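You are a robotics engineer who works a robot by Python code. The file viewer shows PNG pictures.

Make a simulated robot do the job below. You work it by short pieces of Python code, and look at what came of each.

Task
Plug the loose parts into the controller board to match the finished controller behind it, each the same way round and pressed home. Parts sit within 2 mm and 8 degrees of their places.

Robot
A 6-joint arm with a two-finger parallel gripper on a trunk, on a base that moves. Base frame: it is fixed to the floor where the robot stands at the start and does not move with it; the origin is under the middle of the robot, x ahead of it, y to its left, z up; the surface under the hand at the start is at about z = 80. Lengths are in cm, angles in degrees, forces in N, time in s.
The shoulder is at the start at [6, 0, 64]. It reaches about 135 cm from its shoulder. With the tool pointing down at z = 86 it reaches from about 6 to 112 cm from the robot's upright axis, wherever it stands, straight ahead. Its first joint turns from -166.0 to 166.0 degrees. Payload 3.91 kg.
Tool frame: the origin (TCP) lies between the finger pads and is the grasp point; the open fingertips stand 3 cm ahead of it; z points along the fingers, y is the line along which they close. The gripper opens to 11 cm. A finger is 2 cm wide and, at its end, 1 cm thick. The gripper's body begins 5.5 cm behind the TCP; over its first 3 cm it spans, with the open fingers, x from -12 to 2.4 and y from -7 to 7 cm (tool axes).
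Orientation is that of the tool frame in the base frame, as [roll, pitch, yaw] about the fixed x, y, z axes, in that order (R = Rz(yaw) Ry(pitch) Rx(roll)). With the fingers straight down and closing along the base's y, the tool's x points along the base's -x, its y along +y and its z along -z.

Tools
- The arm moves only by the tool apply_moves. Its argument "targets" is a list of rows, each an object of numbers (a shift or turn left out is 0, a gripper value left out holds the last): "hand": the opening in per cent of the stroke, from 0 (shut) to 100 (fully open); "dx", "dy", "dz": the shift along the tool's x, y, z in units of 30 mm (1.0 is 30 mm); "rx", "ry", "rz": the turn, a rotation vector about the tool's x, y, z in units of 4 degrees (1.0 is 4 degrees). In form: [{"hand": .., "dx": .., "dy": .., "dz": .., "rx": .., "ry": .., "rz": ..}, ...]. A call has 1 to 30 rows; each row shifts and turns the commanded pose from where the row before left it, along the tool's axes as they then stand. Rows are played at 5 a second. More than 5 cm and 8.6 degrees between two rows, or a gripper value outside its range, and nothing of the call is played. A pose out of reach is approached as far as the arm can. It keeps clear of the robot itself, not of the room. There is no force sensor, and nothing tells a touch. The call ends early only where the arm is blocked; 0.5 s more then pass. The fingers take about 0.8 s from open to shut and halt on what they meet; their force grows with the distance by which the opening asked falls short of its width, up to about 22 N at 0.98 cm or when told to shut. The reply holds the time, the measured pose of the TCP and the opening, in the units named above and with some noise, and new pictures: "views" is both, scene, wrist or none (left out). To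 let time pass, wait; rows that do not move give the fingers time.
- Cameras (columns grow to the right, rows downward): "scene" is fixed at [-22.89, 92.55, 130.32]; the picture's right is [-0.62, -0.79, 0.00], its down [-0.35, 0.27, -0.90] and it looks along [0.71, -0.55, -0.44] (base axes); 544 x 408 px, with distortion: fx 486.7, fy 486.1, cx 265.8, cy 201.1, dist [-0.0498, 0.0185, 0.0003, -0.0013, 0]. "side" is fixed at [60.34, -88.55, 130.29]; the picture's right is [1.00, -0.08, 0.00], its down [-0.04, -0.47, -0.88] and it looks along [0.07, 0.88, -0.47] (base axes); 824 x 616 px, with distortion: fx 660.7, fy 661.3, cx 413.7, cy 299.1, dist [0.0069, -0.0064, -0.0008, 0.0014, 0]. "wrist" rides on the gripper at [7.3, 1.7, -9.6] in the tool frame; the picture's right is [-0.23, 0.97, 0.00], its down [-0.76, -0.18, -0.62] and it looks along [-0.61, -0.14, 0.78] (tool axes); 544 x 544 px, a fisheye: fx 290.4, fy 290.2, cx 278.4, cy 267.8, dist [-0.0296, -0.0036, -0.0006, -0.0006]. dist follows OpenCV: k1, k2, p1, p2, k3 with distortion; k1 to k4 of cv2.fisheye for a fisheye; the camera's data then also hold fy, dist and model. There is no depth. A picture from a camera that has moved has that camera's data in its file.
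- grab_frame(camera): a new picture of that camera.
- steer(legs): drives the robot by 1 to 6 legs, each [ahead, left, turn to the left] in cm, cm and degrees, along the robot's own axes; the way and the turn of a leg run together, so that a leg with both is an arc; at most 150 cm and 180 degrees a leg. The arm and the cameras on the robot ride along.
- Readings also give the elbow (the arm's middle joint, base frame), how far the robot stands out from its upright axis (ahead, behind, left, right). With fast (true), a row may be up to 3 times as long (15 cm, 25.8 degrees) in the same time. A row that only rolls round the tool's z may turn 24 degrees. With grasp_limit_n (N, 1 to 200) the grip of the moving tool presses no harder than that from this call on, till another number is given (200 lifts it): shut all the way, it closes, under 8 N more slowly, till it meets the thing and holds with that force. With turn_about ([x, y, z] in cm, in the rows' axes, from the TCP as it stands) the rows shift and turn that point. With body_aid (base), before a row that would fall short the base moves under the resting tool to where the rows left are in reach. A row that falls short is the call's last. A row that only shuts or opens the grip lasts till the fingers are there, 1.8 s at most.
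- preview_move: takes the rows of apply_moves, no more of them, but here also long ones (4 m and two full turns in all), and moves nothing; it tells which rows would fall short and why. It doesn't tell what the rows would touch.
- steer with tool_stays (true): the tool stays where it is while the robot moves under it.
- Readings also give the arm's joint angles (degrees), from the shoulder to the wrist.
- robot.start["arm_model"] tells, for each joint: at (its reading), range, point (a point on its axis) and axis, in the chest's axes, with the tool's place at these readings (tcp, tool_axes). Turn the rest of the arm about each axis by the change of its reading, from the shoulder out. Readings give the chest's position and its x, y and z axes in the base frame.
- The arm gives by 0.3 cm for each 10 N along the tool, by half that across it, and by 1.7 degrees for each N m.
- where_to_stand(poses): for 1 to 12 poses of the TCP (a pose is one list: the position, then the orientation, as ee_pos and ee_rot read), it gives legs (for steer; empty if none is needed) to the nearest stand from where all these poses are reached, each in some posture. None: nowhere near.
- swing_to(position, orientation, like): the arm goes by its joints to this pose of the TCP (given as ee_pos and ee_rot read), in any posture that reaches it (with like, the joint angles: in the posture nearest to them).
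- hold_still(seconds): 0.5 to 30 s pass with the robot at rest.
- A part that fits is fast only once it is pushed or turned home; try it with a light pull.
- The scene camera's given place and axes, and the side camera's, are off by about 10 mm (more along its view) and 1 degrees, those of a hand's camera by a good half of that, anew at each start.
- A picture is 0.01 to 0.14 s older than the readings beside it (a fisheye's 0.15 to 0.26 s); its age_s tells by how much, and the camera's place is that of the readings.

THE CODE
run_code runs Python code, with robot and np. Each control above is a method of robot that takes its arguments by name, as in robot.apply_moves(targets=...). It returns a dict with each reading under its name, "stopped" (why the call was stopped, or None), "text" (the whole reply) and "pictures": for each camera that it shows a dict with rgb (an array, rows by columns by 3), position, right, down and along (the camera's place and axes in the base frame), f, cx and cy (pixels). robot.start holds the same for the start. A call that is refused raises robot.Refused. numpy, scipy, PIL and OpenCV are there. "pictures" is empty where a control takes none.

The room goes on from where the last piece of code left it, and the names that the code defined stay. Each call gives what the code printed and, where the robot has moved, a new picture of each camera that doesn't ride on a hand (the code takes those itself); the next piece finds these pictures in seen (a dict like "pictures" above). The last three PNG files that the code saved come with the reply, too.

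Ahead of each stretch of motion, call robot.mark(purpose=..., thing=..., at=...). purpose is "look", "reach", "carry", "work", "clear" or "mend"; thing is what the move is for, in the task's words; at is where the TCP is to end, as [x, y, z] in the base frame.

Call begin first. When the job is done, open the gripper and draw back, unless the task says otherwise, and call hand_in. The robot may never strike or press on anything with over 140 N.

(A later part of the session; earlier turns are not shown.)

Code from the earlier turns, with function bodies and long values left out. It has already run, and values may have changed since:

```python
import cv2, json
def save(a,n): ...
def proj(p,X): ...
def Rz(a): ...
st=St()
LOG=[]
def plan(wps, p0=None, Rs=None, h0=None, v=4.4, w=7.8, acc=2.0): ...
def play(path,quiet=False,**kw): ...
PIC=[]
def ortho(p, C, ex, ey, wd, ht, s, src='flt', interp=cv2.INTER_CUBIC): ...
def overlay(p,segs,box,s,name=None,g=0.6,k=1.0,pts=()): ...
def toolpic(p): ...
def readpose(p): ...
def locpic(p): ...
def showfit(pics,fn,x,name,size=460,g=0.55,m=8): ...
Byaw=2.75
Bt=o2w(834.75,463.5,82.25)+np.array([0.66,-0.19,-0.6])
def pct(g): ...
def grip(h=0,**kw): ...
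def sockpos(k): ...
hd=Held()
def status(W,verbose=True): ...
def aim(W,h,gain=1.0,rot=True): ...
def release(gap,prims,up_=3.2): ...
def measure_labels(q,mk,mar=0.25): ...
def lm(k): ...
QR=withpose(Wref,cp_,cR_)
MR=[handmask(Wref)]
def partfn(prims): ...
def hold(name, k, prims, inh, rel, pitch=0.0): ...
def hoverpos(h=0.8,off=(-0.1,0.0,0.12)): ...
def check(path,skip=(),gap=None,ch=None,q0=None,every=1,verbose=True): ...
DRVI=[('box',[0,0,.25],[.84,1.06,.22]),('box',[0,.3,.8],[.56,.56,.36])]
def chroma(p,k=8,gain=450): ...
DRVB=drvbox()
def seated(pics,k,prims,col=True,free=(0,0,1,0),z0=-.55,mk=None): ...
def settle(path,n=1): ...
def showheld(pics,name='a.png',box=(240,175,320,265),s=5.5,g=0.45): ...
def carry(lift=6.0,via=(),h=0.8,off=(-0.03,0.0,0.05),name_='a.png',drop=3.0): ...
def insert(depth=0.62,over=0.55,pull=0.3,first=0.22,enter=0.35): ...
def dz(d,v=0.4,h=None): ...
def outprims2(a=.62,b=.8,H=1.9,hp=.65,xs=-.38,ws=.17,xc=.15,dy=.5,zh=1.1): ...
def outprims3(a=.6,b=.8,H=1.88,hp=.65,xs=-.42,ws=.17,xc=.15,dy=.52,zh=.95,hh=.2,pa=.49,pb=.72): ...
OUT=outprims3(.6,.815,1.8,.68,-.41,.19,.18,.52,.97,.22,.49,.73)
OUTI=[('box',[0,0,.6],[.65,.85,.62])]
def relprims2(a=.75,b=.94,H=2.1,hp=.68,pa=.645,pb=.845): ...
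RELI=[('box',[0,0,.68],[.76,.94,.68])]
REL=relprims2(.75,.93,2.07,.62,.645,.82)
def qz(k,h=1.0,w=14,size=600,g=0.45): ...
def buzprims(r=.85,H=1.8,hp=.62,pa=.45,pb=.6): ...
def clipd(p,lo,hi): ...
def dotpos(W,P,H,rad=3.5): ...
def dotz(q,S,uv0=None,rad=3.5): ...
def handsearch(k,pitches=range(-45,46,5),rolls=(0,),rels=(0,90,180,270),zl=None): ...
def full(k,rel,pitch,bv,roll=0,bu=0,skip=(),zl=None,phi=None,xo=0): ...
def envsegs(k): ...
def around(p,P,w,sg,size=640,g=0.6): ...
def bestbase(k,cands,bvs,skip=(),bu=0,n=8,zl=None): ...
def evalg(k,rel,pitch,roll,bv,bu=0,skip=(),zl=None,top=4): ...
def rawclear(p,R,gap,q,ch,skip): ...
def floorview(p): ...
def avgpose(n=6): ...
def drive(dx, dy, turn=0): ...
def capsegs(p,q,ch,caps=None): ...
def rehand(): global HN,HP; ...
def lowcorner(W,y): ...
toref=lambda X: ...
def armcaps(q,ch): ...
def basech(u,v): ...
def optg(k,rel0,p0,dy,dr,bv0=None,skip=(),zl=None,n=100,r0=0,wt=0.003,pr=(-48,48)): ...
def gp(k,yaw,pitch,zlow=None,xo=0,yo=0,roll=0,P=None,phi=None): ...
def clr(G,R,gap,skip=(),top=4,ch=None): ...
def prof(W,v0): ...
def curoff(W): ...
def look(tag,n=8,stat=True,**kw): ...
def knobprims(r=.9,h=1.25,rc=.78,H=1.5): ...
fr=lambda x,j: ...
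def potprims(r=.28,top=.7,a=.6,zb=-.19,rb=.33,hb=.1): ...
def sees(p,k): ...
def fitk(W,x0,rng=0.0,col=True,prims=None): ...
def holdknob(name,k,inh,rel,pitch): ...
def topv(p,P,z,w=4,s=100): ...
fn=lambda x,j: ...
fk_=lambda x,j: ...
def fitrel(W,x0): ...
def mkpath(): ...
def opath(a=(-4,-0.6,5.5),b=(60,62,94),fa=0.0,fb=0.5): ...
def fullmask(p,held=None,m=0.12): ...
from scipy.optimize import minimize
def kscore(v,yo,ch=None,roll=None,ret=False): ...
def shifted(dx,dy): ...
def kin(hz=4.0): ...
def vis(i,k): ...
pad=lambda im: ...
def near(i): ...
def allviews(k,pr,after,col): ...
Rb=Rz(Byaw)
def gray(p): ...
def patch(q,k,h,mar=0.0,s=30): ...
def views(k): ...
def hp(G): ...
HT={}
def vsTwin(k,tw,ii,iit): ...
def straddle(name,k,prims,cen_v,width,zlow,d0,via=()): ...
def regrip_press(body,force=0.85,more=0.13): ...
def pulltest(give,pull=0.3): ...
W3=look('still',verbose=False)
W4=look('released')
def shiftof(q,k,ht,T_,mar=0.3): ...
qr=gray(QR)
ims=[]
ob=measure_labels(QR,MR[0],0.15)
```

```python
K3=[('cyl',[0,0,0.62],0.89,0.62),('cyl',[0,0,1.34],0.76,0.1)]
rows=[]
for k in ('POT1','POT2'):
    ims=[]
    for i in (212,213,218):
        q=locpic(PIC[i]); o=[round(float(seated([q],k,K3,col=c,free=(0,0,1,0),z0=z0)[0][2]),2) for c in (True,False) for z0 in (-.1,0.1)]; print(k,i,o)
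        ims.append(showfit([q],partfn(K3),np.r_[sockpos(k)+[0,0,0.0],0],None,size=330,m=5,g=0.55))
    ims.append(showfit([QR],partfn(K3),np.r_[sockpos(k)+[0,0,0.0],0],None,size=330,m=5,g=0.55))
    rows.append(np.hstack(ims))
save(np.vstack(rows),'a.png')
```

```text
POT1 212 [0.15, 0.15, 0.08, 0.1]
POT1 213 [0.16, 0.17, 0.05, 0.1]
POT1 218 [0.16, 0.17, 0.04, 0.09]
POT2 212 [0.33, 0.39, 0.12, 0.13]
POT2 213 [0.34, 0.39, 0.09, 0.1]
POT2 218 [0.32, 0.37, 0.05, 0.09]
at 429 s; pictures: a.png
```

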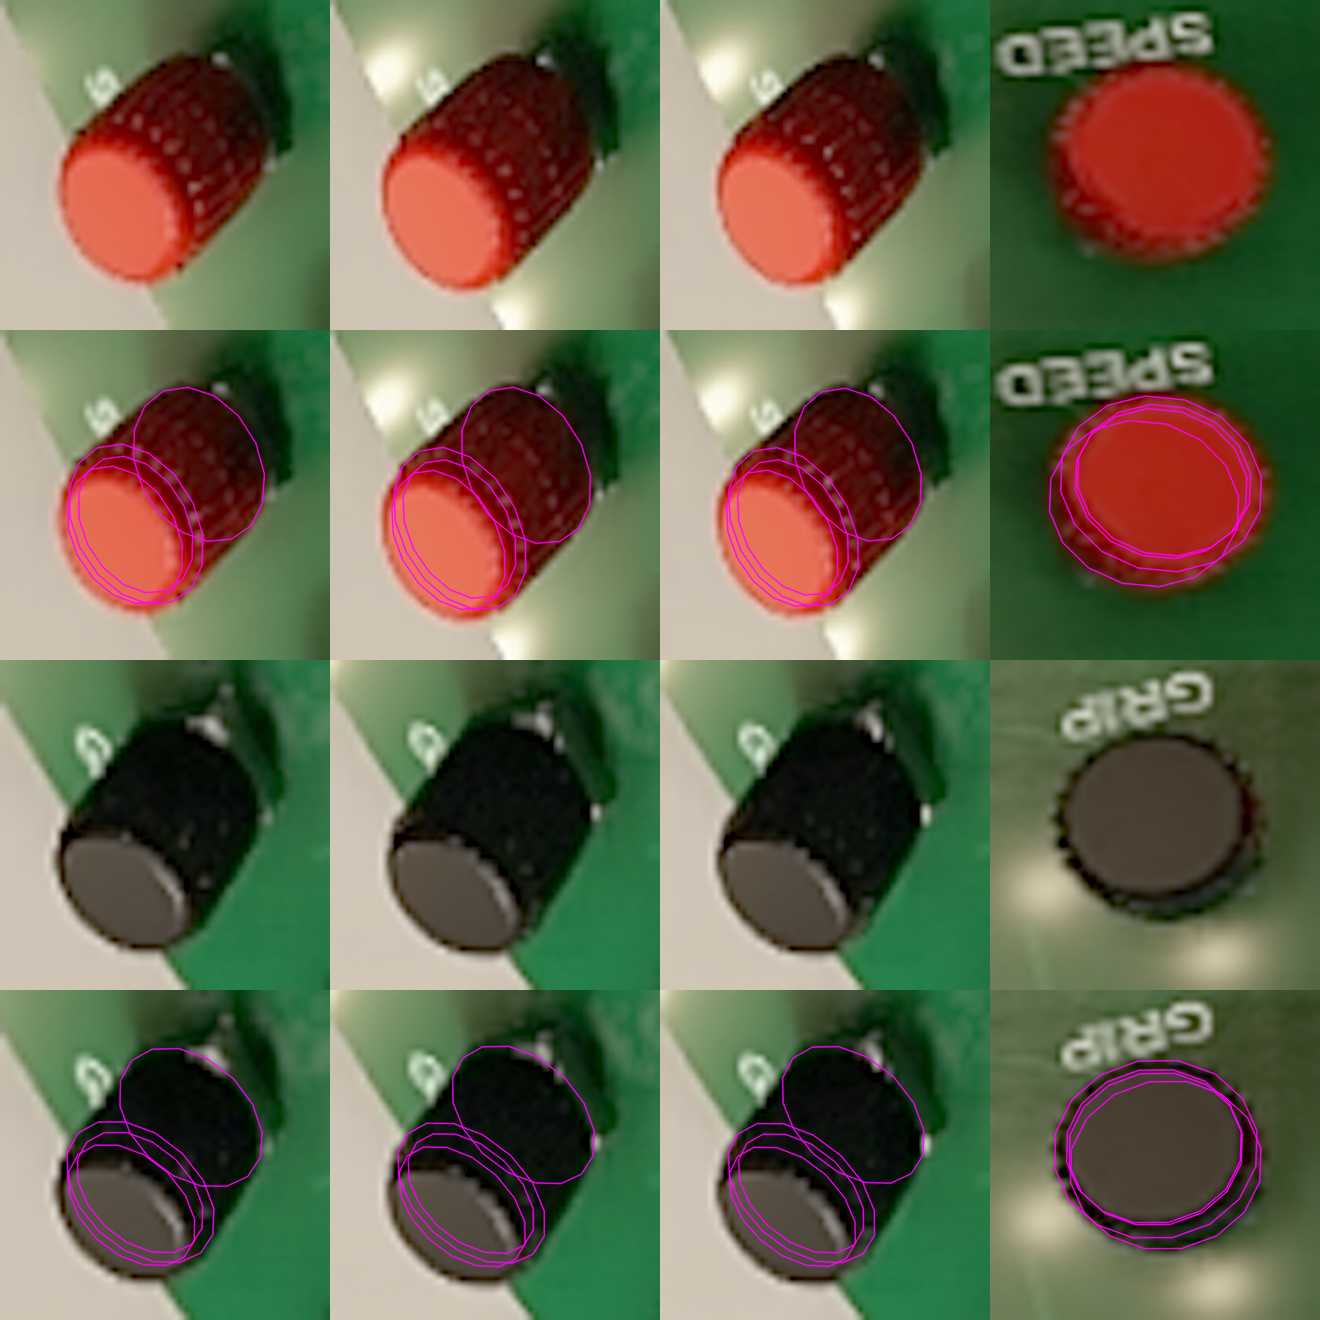

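```python
def disc(q,k,h,s=60,w=2.8,r0=0.76,show=False):
    G=ortho(q,sockpos(k)+[0,0,h],-Rb[:,1],-Rb[:,0],w,w,s); G=cv2.GaussianBlur(np.sqrt(np.clip(G,0,None))*16,(0,0),1.0); c0=(G.shape[0]-1)/2
    d=Rb.T@(q['position']-sockpos(k)-[0,0,h]); d=d[:2]/d[2]
    gx=np.dstack([cv2.Sobel(G[...,c],cv2.CV_32F,1,0) for c in range(3)]); gy=np.dstack([cv2.Sobel(G[...,c],cv2.CV_32F,0,1) for c in range(3)])
    th=np.linspace(0,2*np.pi,72,endpoint=False)
    def sc(x):
        X=(c0+s*(x[0]+x[2]*np.cos(th))).astype(np.float32)[None]; Y=(c0+s*(x[1]+x[2]*np.sin(th))).astype(np.float32)[None]
        a=cv2.remap(gx,X,Y,cv2.INTER_LINEAR)[0]*np.cos(th)[:,None]+cv2.remap(gy,X,Y,cv2.INTER_LINEAR)[0]*np.sin(th)[:,None]
        return -np.sqrt(np.linalg.norm(a,axis=1)+1).mean()
    best=min([(sc([a,b,r]),a,b,r) for a in np.arange(-.3,.31,.02) for b in np.arange(-.3,.31,.02) for r in np.arange(.66,.82,.02)])
    x=minimize(sc,best[1:],method='Nelder-Mead',options=dict(xatol=1e-3,initial_simplex=np.array(best[1:])+np.vstack([np.zeros(3),np.eye(3)*.02]))).x
    sft=np.array([-x[1],-x[0]]); im=np.ascontiguousarray(np.clip(G,0,255).astype(np.uint8)); cv2.circle(im,(int((c0+s*x[0])*16),int((c0+s*x[1])*16)),int(s*x[2]*16),(255,0,255),1,cv2.LINE_AA,4)
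    return sft,d,x[2],cv2.resize(im,(260,260))
rows=[]
for k,ii in (('POT1',(185,196,205,211,212,218)),('POT2',(211,212,213,218))):
    ims=[]
    for i in list(ii)+['ref']:
        q=QR if i=='ref' else locpic(PIC[i]); sft,d,r_,im=disc(q,k,1.55); ims.append(im)
        print(k,i,'shift',np.round(sft,3),'view',np.round(d,2),'r',round(r_,3),'top',round(1.55-sft@d/(d@d),3))
    rows.append(np.hstack(ims+[np.zeros_like(im)]*(7-len(ims))))
save(np.vstack(rows),'a.png')
```

```text
POT1 185 shift [-0.101  0.035] view [ 0.21 -0.46] r 0.799 top 1.694
POT1 196 shift [-0.024 -0.015] view [0.93 0.19] r 0.778 top 1.578
POT1 205 shift [ 0.134 -0.013] view [ 0.09 -0.04] r 0.81 top 0.246
POT1 211 shift [-0.081  0.022] view [-0.03  0.  ] r 0.757 top -1.419
POT1 212 shift [-0.008  0.01 ] view [1.06 0.25] r 0.796 top 1.555
POT1 218 shift [-0.027  0.004] view [1.17 0.25] r 0.798 top 1.572
POT1 ref shift [ 0.072 -0.041] view [ 0.15 -0.17] r 0.958 top 1.199
POT2 211 shift [ 0.024 -0.046] view [-0.03  0.17] r 0.713 top 1.836
POT2 212 shift [-0.131 -0.04 ] view [1.06 0.58] r 0.789 top 1.661
POT2 213 shift [-0.154 -0.078] view [1.17 0.62] r 0.791 top 1.681
POT2 218 shift [-0.154 -0.07 ] view [1.17 0.62] r 0.796 top 1.678
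POT2 ref shift [0.016 0.01 ] view [0.15 0.04] r 0.743 top 1.433
at 429 s; pictures: a.png
```

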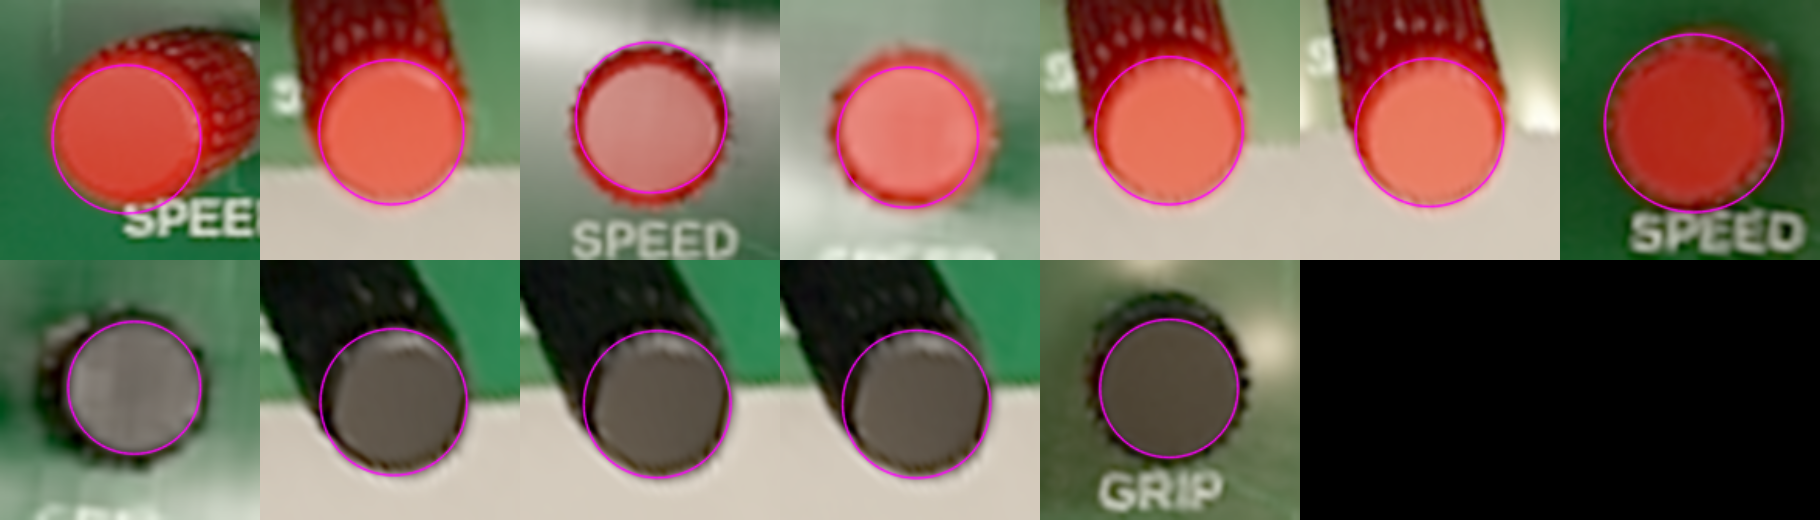

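```python
def straddle(name,k,prims,cen_v,width,zlow,d0,top=1.25,lift=3.0):
    hold(name,k,prims,[-cen_v,0,3+zlow],90,0.0); body=hd.body; hd.body=None
    G=hoverpos(d0,(0,0,0)); robot.mark(purpose='mend',thing=name,at=G.tolist())
    off=np.array([0.08,-0.03,-0.05])
    pa=plan([dict(p=st.cp+[0,0,lift],v=2.0,r=0.3),dict(p=np.r_[(G-off)[:2],max(G[2]+top+1.6,st.cp[2]+lift)],R=hd.Rdes,h=pct(width+1.0),v=2.4,r=0.3),dict(p=G-off+[0,0,top],v=1.4)])
    c,_=check(pa,(k,)); assert c>1.5
    play(settle(pa),quiet=True); W=look('hover')
    e=status(W,False)[0]; assert abs(e[0])<0.45
    p_,R_=aim(W,d0,gain=0.65); play(settle(plan([dict(p=p_,R=R_,v=0.8)],acc=1.5)),quiet=True); W=look('around')
    return W,body
W,body=straddle('blue relay','REL3',REL,0,1.5,1.0,-0.36)
q=locpic(W); save(np.hstack([overlay(q,[],(0,0,544,544),1.65,g=0.7)[:897,:897],cv2.resize(showfit([q],partfn(REL),np.r_[sockpos('REL3')+[0,0,-.36],Byaw],None,size=450,m=18,g=0.6),(450,897))]),'a.png')
n=len(PIC); vsTwin('REL3','REL1',[n-2,n-1],[175,185,205]); vsTwin('OUT4','OUT2',[n-2,n-1],views('OUT2'))
```

```text
rows 8 clear [(6.2, 0, 'brown', 'board'), (10.1, 0, 'brown', 'table'), (12.2, 2, 'brown', 'sign')] q end [ 37.   2.   0. 110.  -0.  68.  49.] q6 min 68.0 
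locate hover socks 0 labels 5 coarse [-0.055  0.097] rms 0.056 tool-read [ 0.065 -0.103 -0.03 ] [ 0.001 -0.005  0.064]
   plug-socket (board axes) [-0.019 -0.005  0.937] rot [ 0.059 -0.139  0.04 ] actual-cmd [ 0.052 -0.04  -0.003]
locate around socks 0 labels 4 coarse [-0.097 -0.055] rms 0.046 tool-read [ 0.092  0.047 -0.096] [-0.016 -0.004  0.129]
   plug-socket (board axes) [ 0.004  0.024 -0.57 ] rot [ 0.022 -0.114  0.061] actual-cmd [ 0.057 -0.014 -0.213]
REL3 219 shift [ 0.181 -0.215] view [0.12 0.55] -> dh 0.307 cc 0.47
REL3 220 shift [ 0.175 -0.234] view [0.14 0.63] -> dh 0.297 cc 0.41
OUT4 219 shift [ 0.008 -0.005] view [-0.22  0.23] -> dh 0.029 cc 0.82
OUT4 220 shift [ 0.012 -0.001] view [-0.25  0.26] -> dh 0.025 cc 0.78
at 433 s; pictures: scene, side, a.png
```

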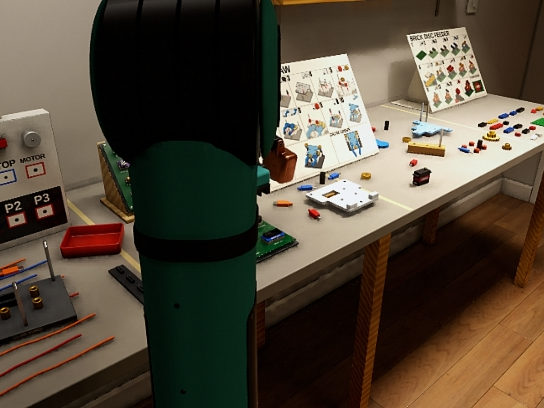

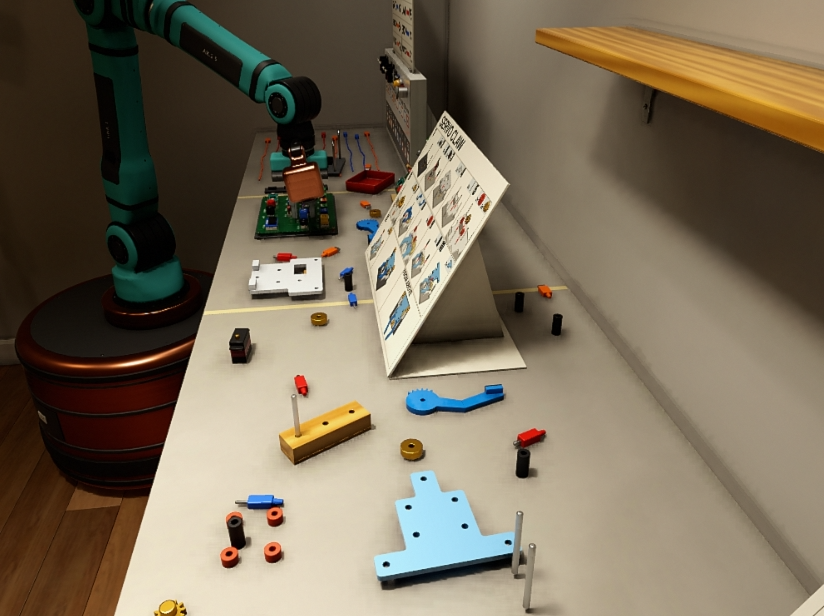

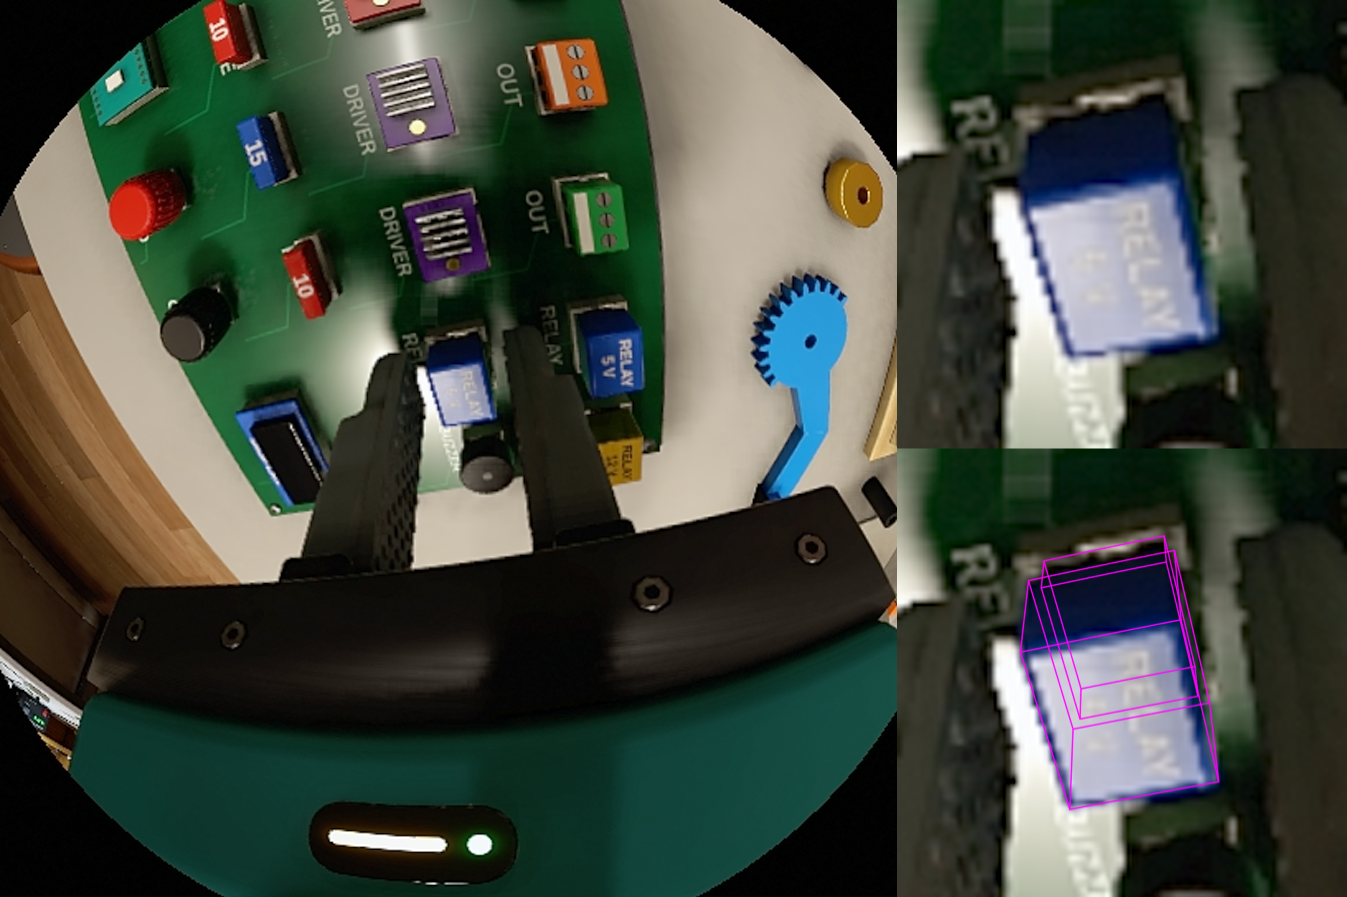

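```python
def regrip_press(body,force=0.85,more=0.13):
    e,er,tp,tR=status(PIC[-1],False); hd.free=0.5*((tp-st.cp)[2]-0.05)
    if abs(e[0])>0.06: play([(st.cp+Rz(Byaw)@[-0.85*e[0],0,0],st.cR.copy(),st.hand)],quiet=True)
    grip(0,quiet=True); LOG[-1]['contact']=True; hd.body=body
    W0=look('regrip',verbose=False); e0,_,tp,_=status(W0,False); print('gap',W0['gap'],'read z',round(readpose(W0)[0][2],3))
    robot.mark(purpose='work',thing=hd.name,at=(tp-[0,0,more]).tolist())
    give=(tp-st.cp)[2]-hd.free
    dz(-(more+force)+give); W1=look('pressed',verbose=False); e1,_,tp,_=status(W1,False); give=(tp-st.cp)[2]-hd.free
    print('went down',round(e0[2]-e1[2],3),'force',round(give/0.03),'read z',round(readpose(W1)[0][2],3)); return W0,W1,give
Wa=W; W0,W1,give=regrip_press(body); W2=pulltest(give)
save(np.hstack([overlay(toolpic(p),[],(245,180,320,265),8,g=0.6) for p in (W0,W1,W2)]),'a.png')
for p in (Wa,W0,W1,W2): print(p['tag'],round(float(seated([locpic(p)],'REL3',REL,col=True,free=(0,0,1,0),z0=-.43)[0][2]),3))
```

```text
plug-socket (board axes) [-0.007 -0.007 -0.55 ] rot [ 0.097 -0.086  0.077] actual-cmd [ 0.049 -0.051 -0.193]
gap 1.44 read z 85.301
   plug-socket (board axes) [ 0.017  0.008 -0.709] rot [ 0.002 -0.312  0.107] actual-cmd [ 0.056 -0.028  0.69 ]
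went down 0.159 force 27 read z 85.107
locate pull socks 0 labels 5 coarse [-0.1   -0.005] rms 0.055 tool-read [ 0.101 -0.015 -0.04 ] [-0.104 -0.034  0.162]
   plug-socket (board axes) [ 0.018  0.007 -0.722] rot [ 0.142 -0.066  0.108] actual-cmd [ 0.075 -0.039 -0.444]
rose -0.013 pull 10 read z 85.04696524000214
around -0.153
regrip -0.063
pressed -0.233
pull -0.23
at 435 s; pictures: scene, side, a.png
```

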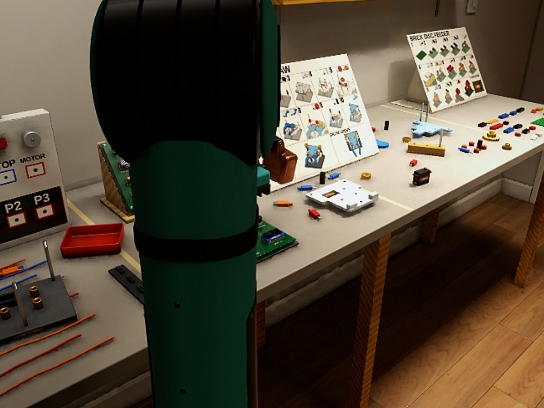

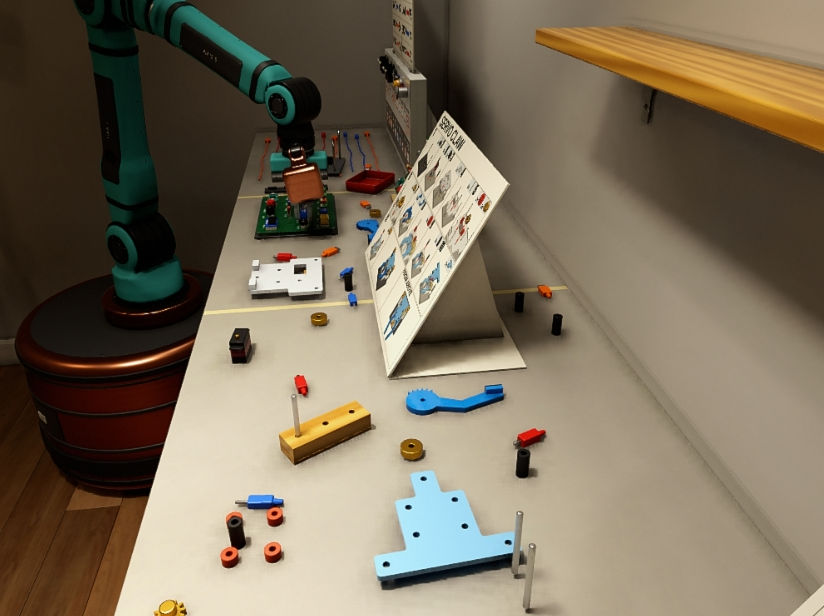

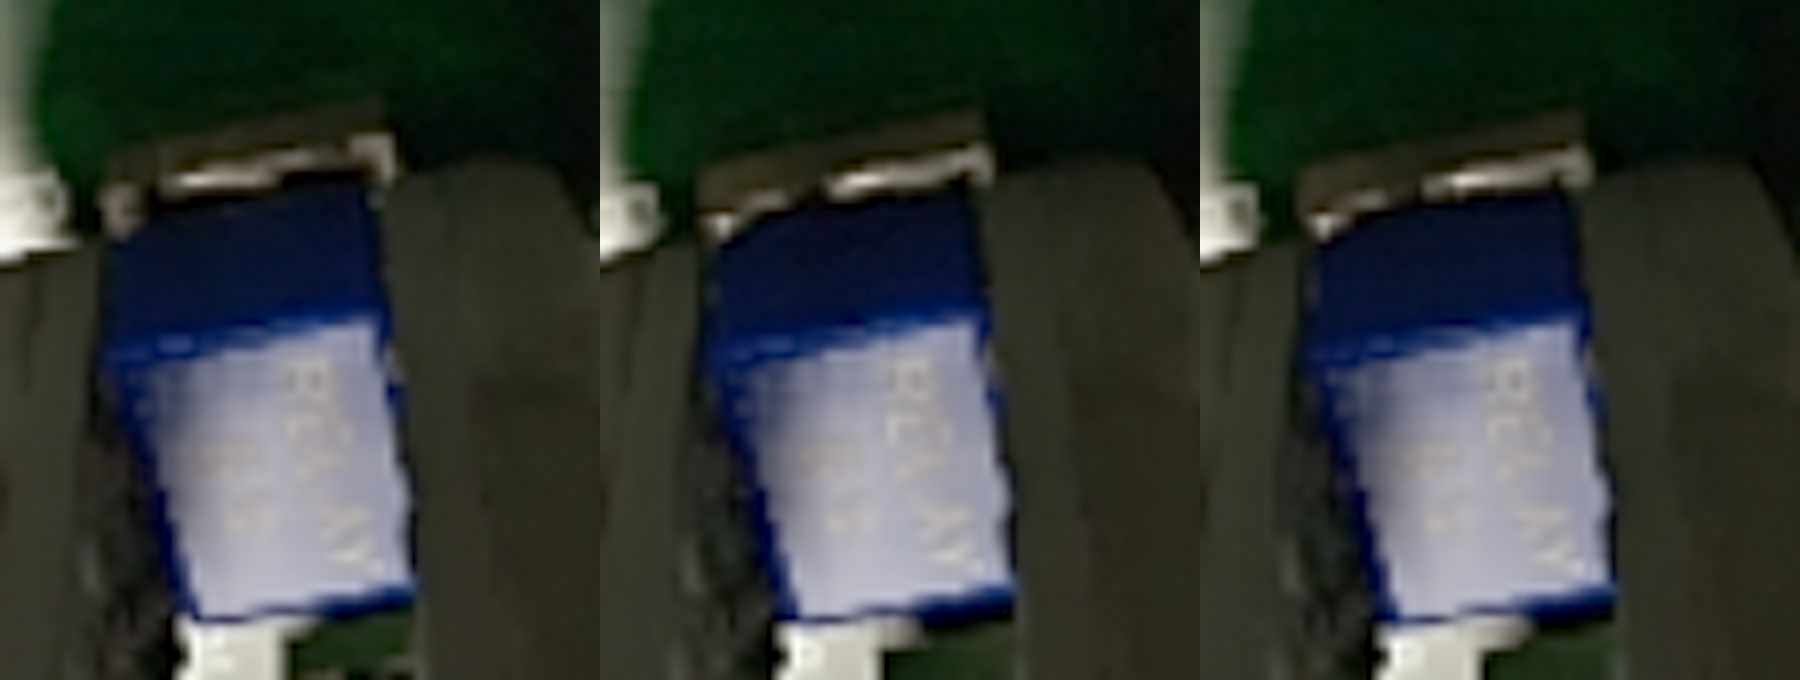

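```python
print([(k,round(float(seated([locpic(PIC[i]) for i in (212,213,218)],k,DRVB,free=(0,0,1,0),z0=-.55)[0][2]),2)) for k in ('DRV2','DRV3')])
for k in ('POT1','POT2'):
    for i in (219,220):
        sft,d,r_,im=disc(locpic(PIC[i]),k,1.55); print(k,i,round(r_,2),'top',round(1.55-sft@d/(d@d),3))
release(2.5,RELI)
W,body=straddle('purple driver','DRV4',DRVB,0.3,1.05,1.2,-0.5,top=1.1,lift=2.6)
q=locpic(W); save(np.hstack([overlay(q,[],(0,0,544,544),1.65,g=0.7)[:897,:897],cv2.resize(showfit([q],partfn(DRVB),np.r_[sockpos('DRV4')+[0,0,-.5],Byaw],None,size=450,m=18,g=0.6),(450,897))]),'a.png')
```

```text
[('DRV2', -0.61), ('DRV3', -0.6)]
POT1 219 0.8 top 1.655
POT1 220 0.77 top 1.592
POT2 219 0.76 top 1.735
POT2 220 0.74 top 1.723
rows 7 clear [(6.8, 0, 'brown', 'board'), (10.3, 0, 'brown', 'table')] q end [ 34.  -0.   0. 112.  -0.  68.  53.] q6 min 67.0 
locate hover socks 0 labels 5 coarse [-0.195 -0.11 ] rms 0.109 tool-read [ 0.151  0.07  -0.123] [0.096 0.015 0.117]
   plug-socket (board axes) [-0.091 -0.036  0.556] rot [ 0.075 -0.038  0.059] actual-cmd [-0.012 -0.076 -0.094]
locate around socks 0 labels 5 coarse [-0.003  0.05 ] rms 0.109 tool-read [ 0.032 -0.055  0.111] [0.109 0.015 0.084]
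   plug-socket (board axes) [-0.015 -0.01  -0.471] rot [0.132 0.006 0.07 ] actual-cmd [ 0.006 -0.08  -0.064]
at 439 s; pictures: scene, side, a.png
```

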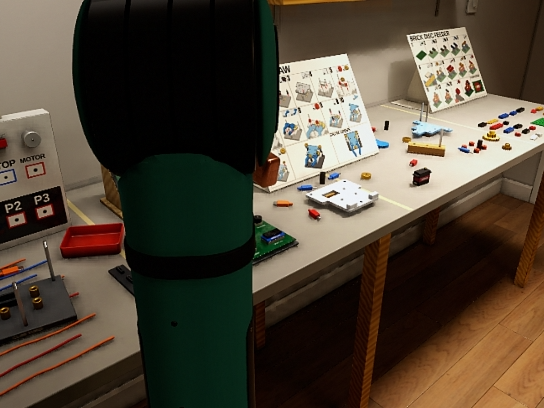

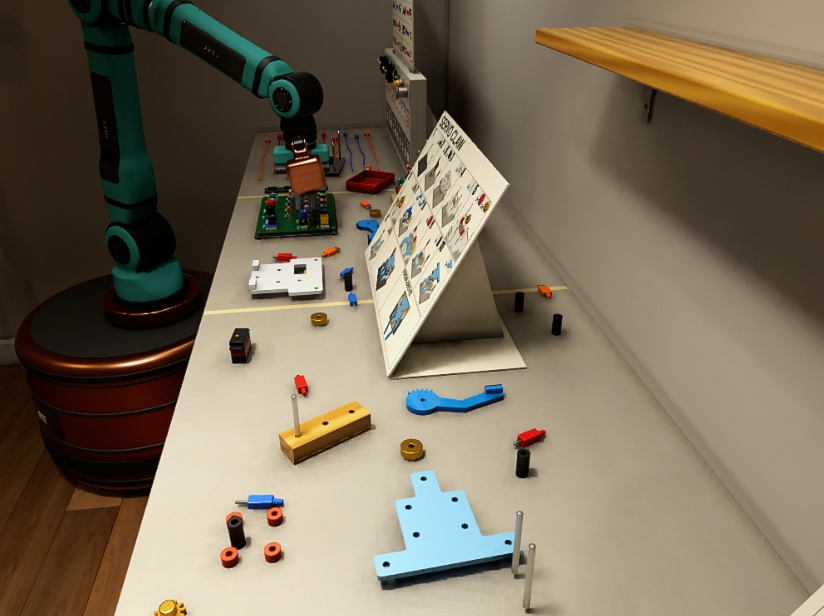

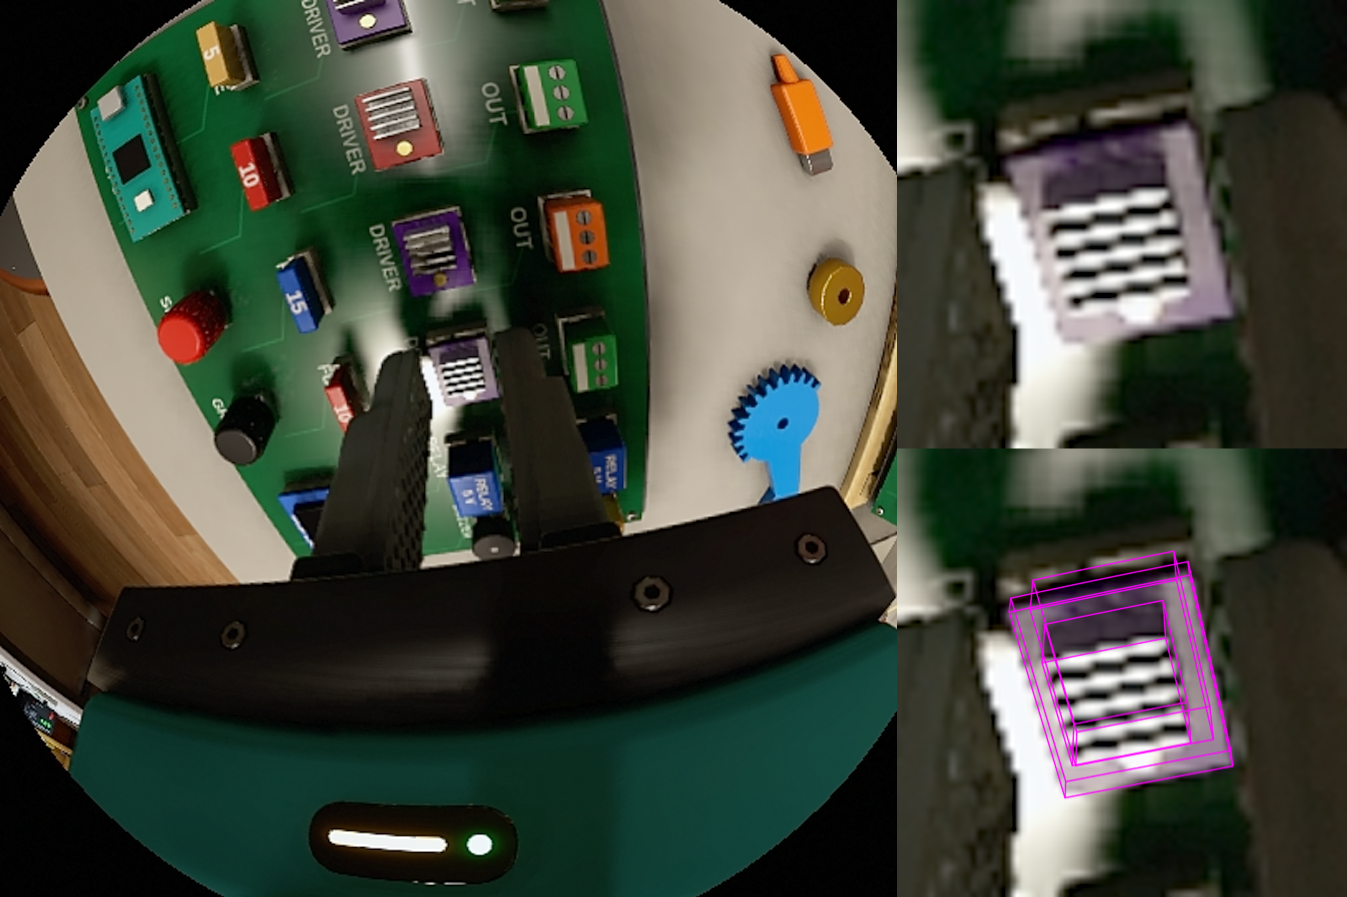

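```python
Wa=W; n=len(PIC); vsTwin('REL3','REL1',[n-2,n-1],[175,185,205,219,220])
W0,W1,give=regrip_press(body); W2=pulltest(give)
save(np.hstack([overlay(toolpic(p),[],(245,180,320,265),8,g=0.6) for p in (W0,W1,W2)]),'a.png')
for p in (Wa,W0,W1,W2): print(p['tag'],round(float(seated([locpic(p)],'DRV4',DRVB,col=False,free=(0,0,1,0),z0=-.55)[0][2]),3))
```

```text
REL3 224 shift [-0.015 -0.003] view [0.16 0.9 ] -> dh 0.007 cc 0.81
REL3 225 shift [-0.013 -0.001] view [0.18 0.99] -> dh 0.004 cc 0.85
   plug-socket (board axes) [ 0.005 -0.03  -0.543] rot [-0.15  -0.368  0.087] actual-cmd [-0.    -0.079 -0.137]
gap 1.0 read z 85.489
   plug-socket (board axes) [ 0.019 -0.019 -0.719] rot [-0.342 -0.453  0.09 ] actual-cmd [ 0.007 -0.052  0.746]
went down 0.176 force 27 read z 85.322
locate pull socks 0 labels 6 coarse [-0.25  -0.013] rms 0.108 tool-read [ 0.197 -0.014 -0.14 ] [-0.014 -0.047  0.086]
   plug-socket (board axes) [ 0.022 -0.021 -0.729] rot [-0.098 -0.135  0.055] actual-cmd [ 0.034 -0.073 -0.365]
rose -0.01 pull 10 read z 85.33889964486187
around -0.16
regrip 0.079
pressed -0.066
pull -0.041
at 442 s; pictures: scene, side, a.png
```

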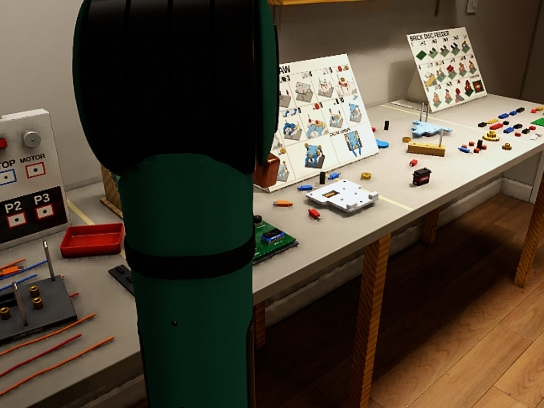

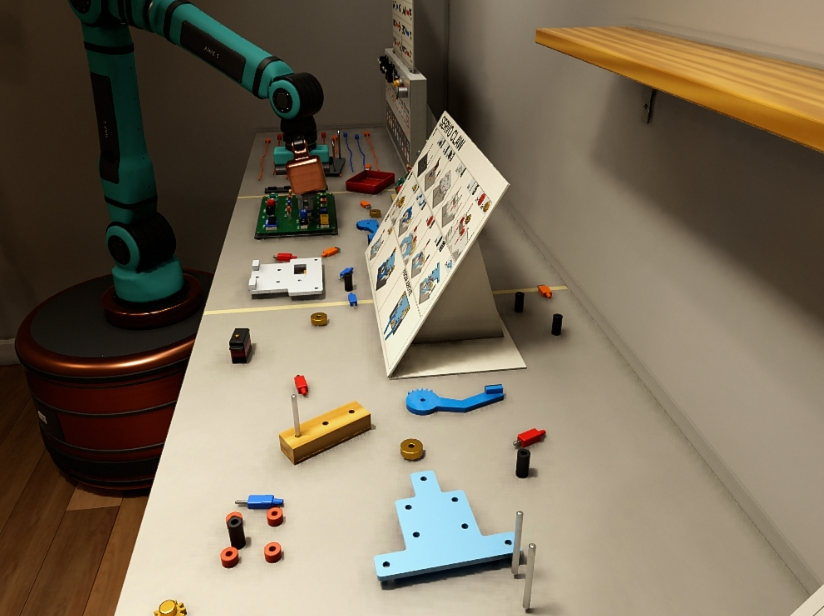

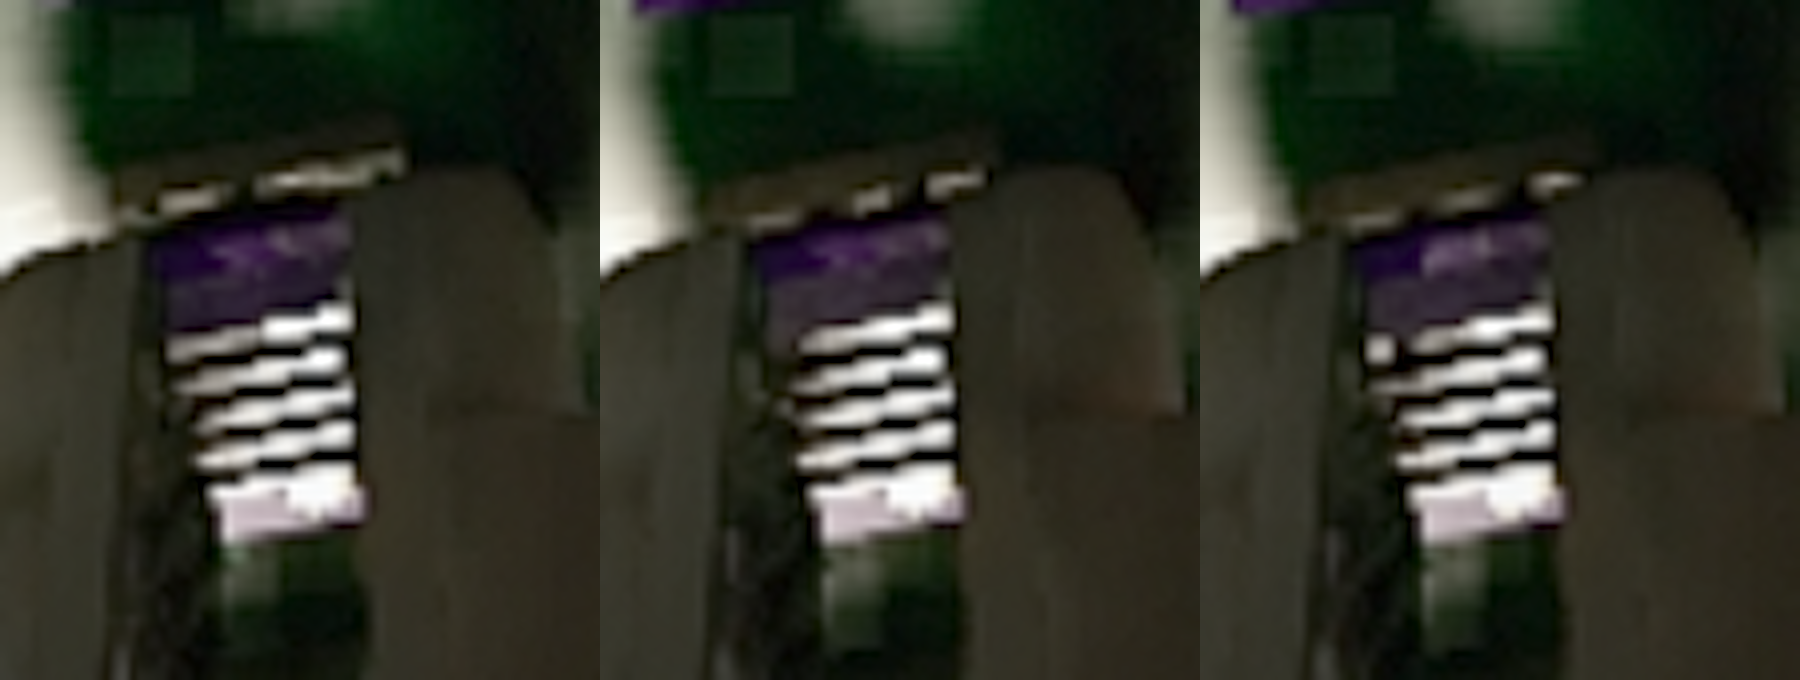

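```python
for k in ('POT1','POT2'):
    for i in (224,225):
        sft,d,r_,im=disc(locpic(PIC[i]),k,1.55); print(k,i,round(r_,2),'top',round(1.55-sft@d/(d@d),3))
release(2.05,DRVI)
K4=[('cyl',[0,0,0.75],0.89,0.75),('cyl',[0,0,1.58],0.76,0.09)]
W,body=straddle('black knob','POT2',K4,0.0,1.75,0.45,0.0,top=1.35,lift=2.6)
q=locpic(W); save(np.hstack([overlay(q,[],(0,0,544,544),1.65,g=0.7)[:897,:897],cv2.resize(showfit([q],partfn(K4),np.r_[sockpos('POT2')+[0,0,0],Byaw],None,size=450,m=18,g=0.6),(450,897))]),'a.png')
n=len(PIC); print([(k,round(float(seated([locpic(PIC[i]) for i in (n-2,n-1)],k,DRVB,free=(0,0,1,0),z0=-.55)[0][2]),2)) for k in ('DRV2','DRV3','DRV4')])
```

```text
POT1 224 0.77 top 1.606
POT1 225 0.77 top 1.603
POT2 224 0.74 top 1.707
POT2 225 0.76 top 1.72
rows 8 clear [(6.5, 0, 'brown', 'board'), (10.5, 0, 'brown', 'table')] q end [ 39.  -6.   0. 118.  -0.  68.  47.] q6 min 67.0 
locate hover socks 0 labels 15 coarse [-0.05  -0.003] rms 0.074 tool-read [ 0.095 -0.04  -0.093] [-0.048  0.094  0.057]
   plug-socket (board axes) [-0.038 -0.002  1.14 ] rot [ 0.006 -0.087  0.265] actual-cmd [ 0.037 -0.034 -0.26 ]
locate around socks 0 labels 15 coarse [-0.047 -0.053] rms 0.09 tool-read [ 0.07   0.05  -0.021] [0.049 0.105 0.096]
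   plug-socket (board axes) [-0.028 -0.053  0.177] rot [ 0.018 -0.087 -0.124] actual-cmd [ 0.022 -0.088 -0.082]
[('DRV2', -0.62), ('DRV3', -0.63), ('DRV4', -0.63)]
at 446 s; pictures: scene, side, a.png
```

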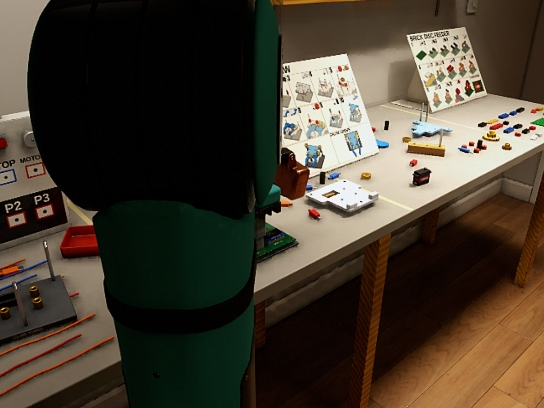

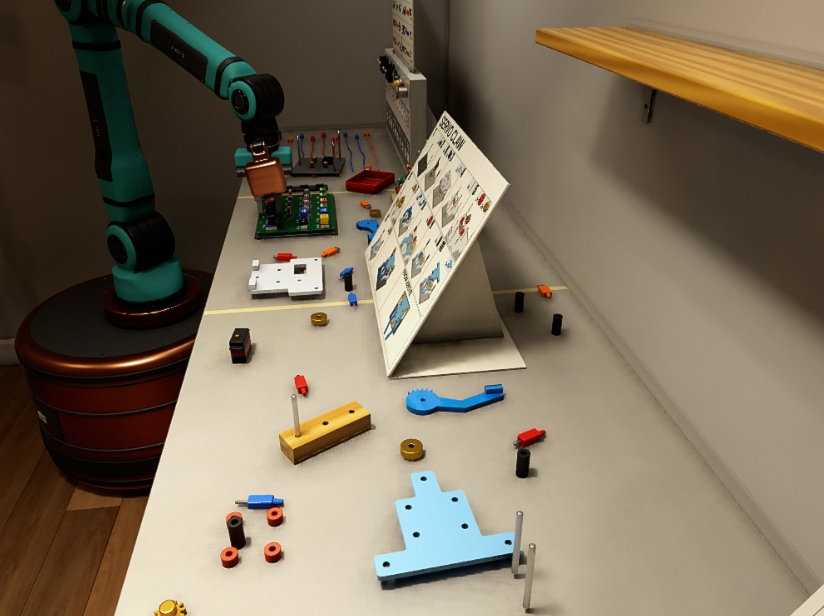

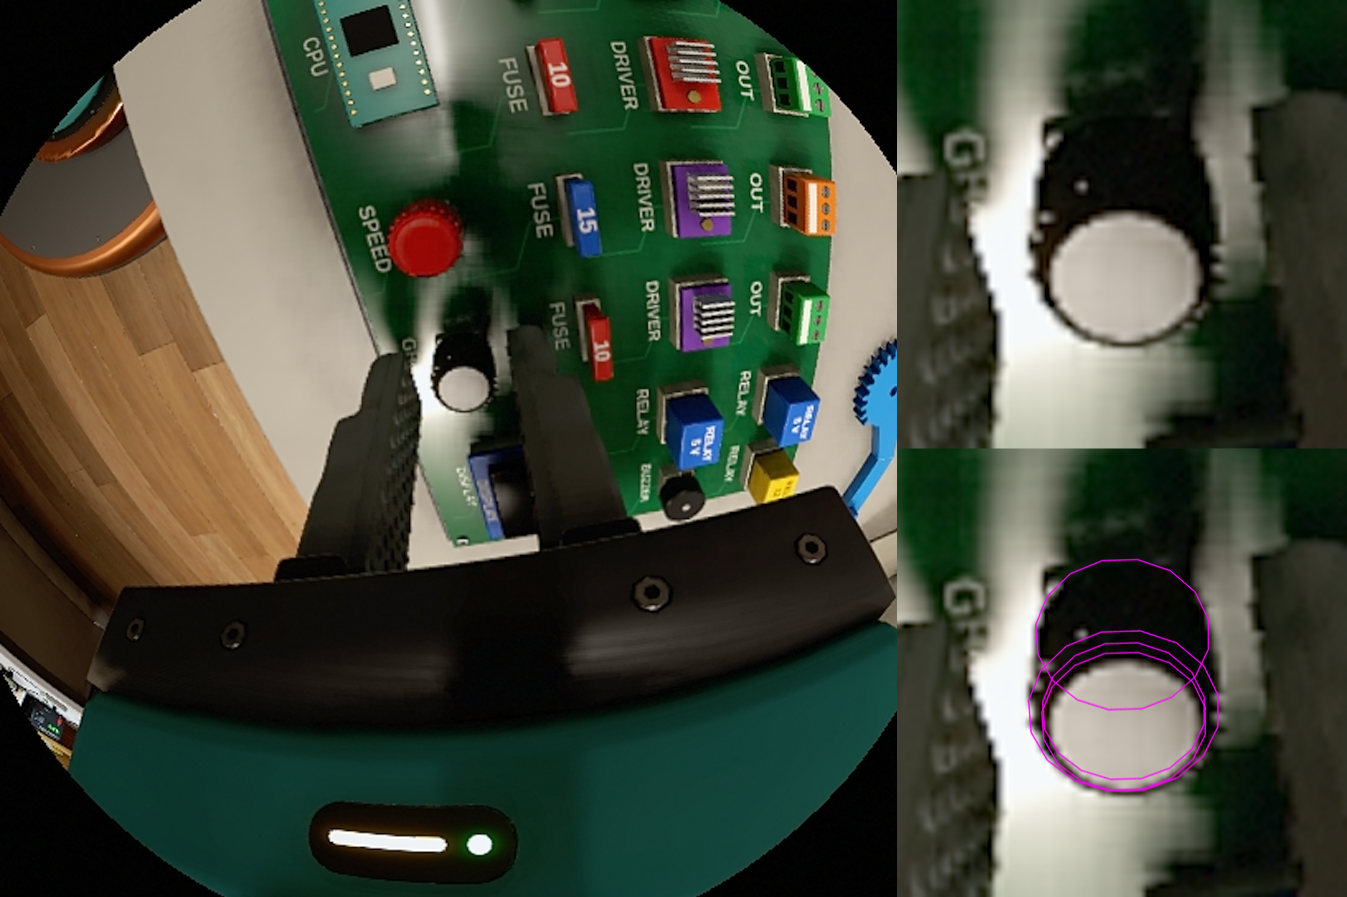

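```python
Wa=W
W0,W1,give=regrip_press(body); W2=pulltest(give)
save(np.hstack([overlay(toolpic(p),[],(245,180,320,265),8,g=0.6) for p in (W0,W1,W2)]),'a.png')
for p in (Wa,W0,W1,W2):
    sft,d,r_,im=disc(locpic(p),'POT2',1.6); print(p['tag'],round(r_,2),np.round(sft,3),'top',round(1.6-sft@d/(d@d),3))
```

```text
plug-socket (board axes) [-0.005 -0.071  0.079] rot [ 0.054 -0.063 -0.11 ] actual-cmd [ 0.047 -0.108 -0.181]
gap 1.66 read z 85.348
   plug-socket (board axes) [ 0.012 -0.031 -0.179] rot [-0.158 -0.118 -0.045] actual-cmd [ 0.059 -0.053  0.656]
went down 0.258 force 24 read z 85.006
locate pull socks 0 labels 16 coarse [ 0.053 -0.047] rms 0.074 tool-read [ 0.074 -0.04  -0.241] [0.091 0.081 0.209]
   plug-socket (board axes) [ 0.032 -0.035 -0.074] rot [ 0.07  -0.034 -0.063] actual-cmd [ 0.084 -0.07  -0.262]
rose 0.104 pull 7 read z 85.34517440382893
around 0.7 [-0.006 -0.087] top 1.738
regrip 0.69 [-0.042 -0.082] top 1.742
pressed 0.69 [-0.004  0.012] top 1.583
pull 0.7 [-0.003 -0.113] top 1.773
at 449 s; pictures: scene, side, a.png
```

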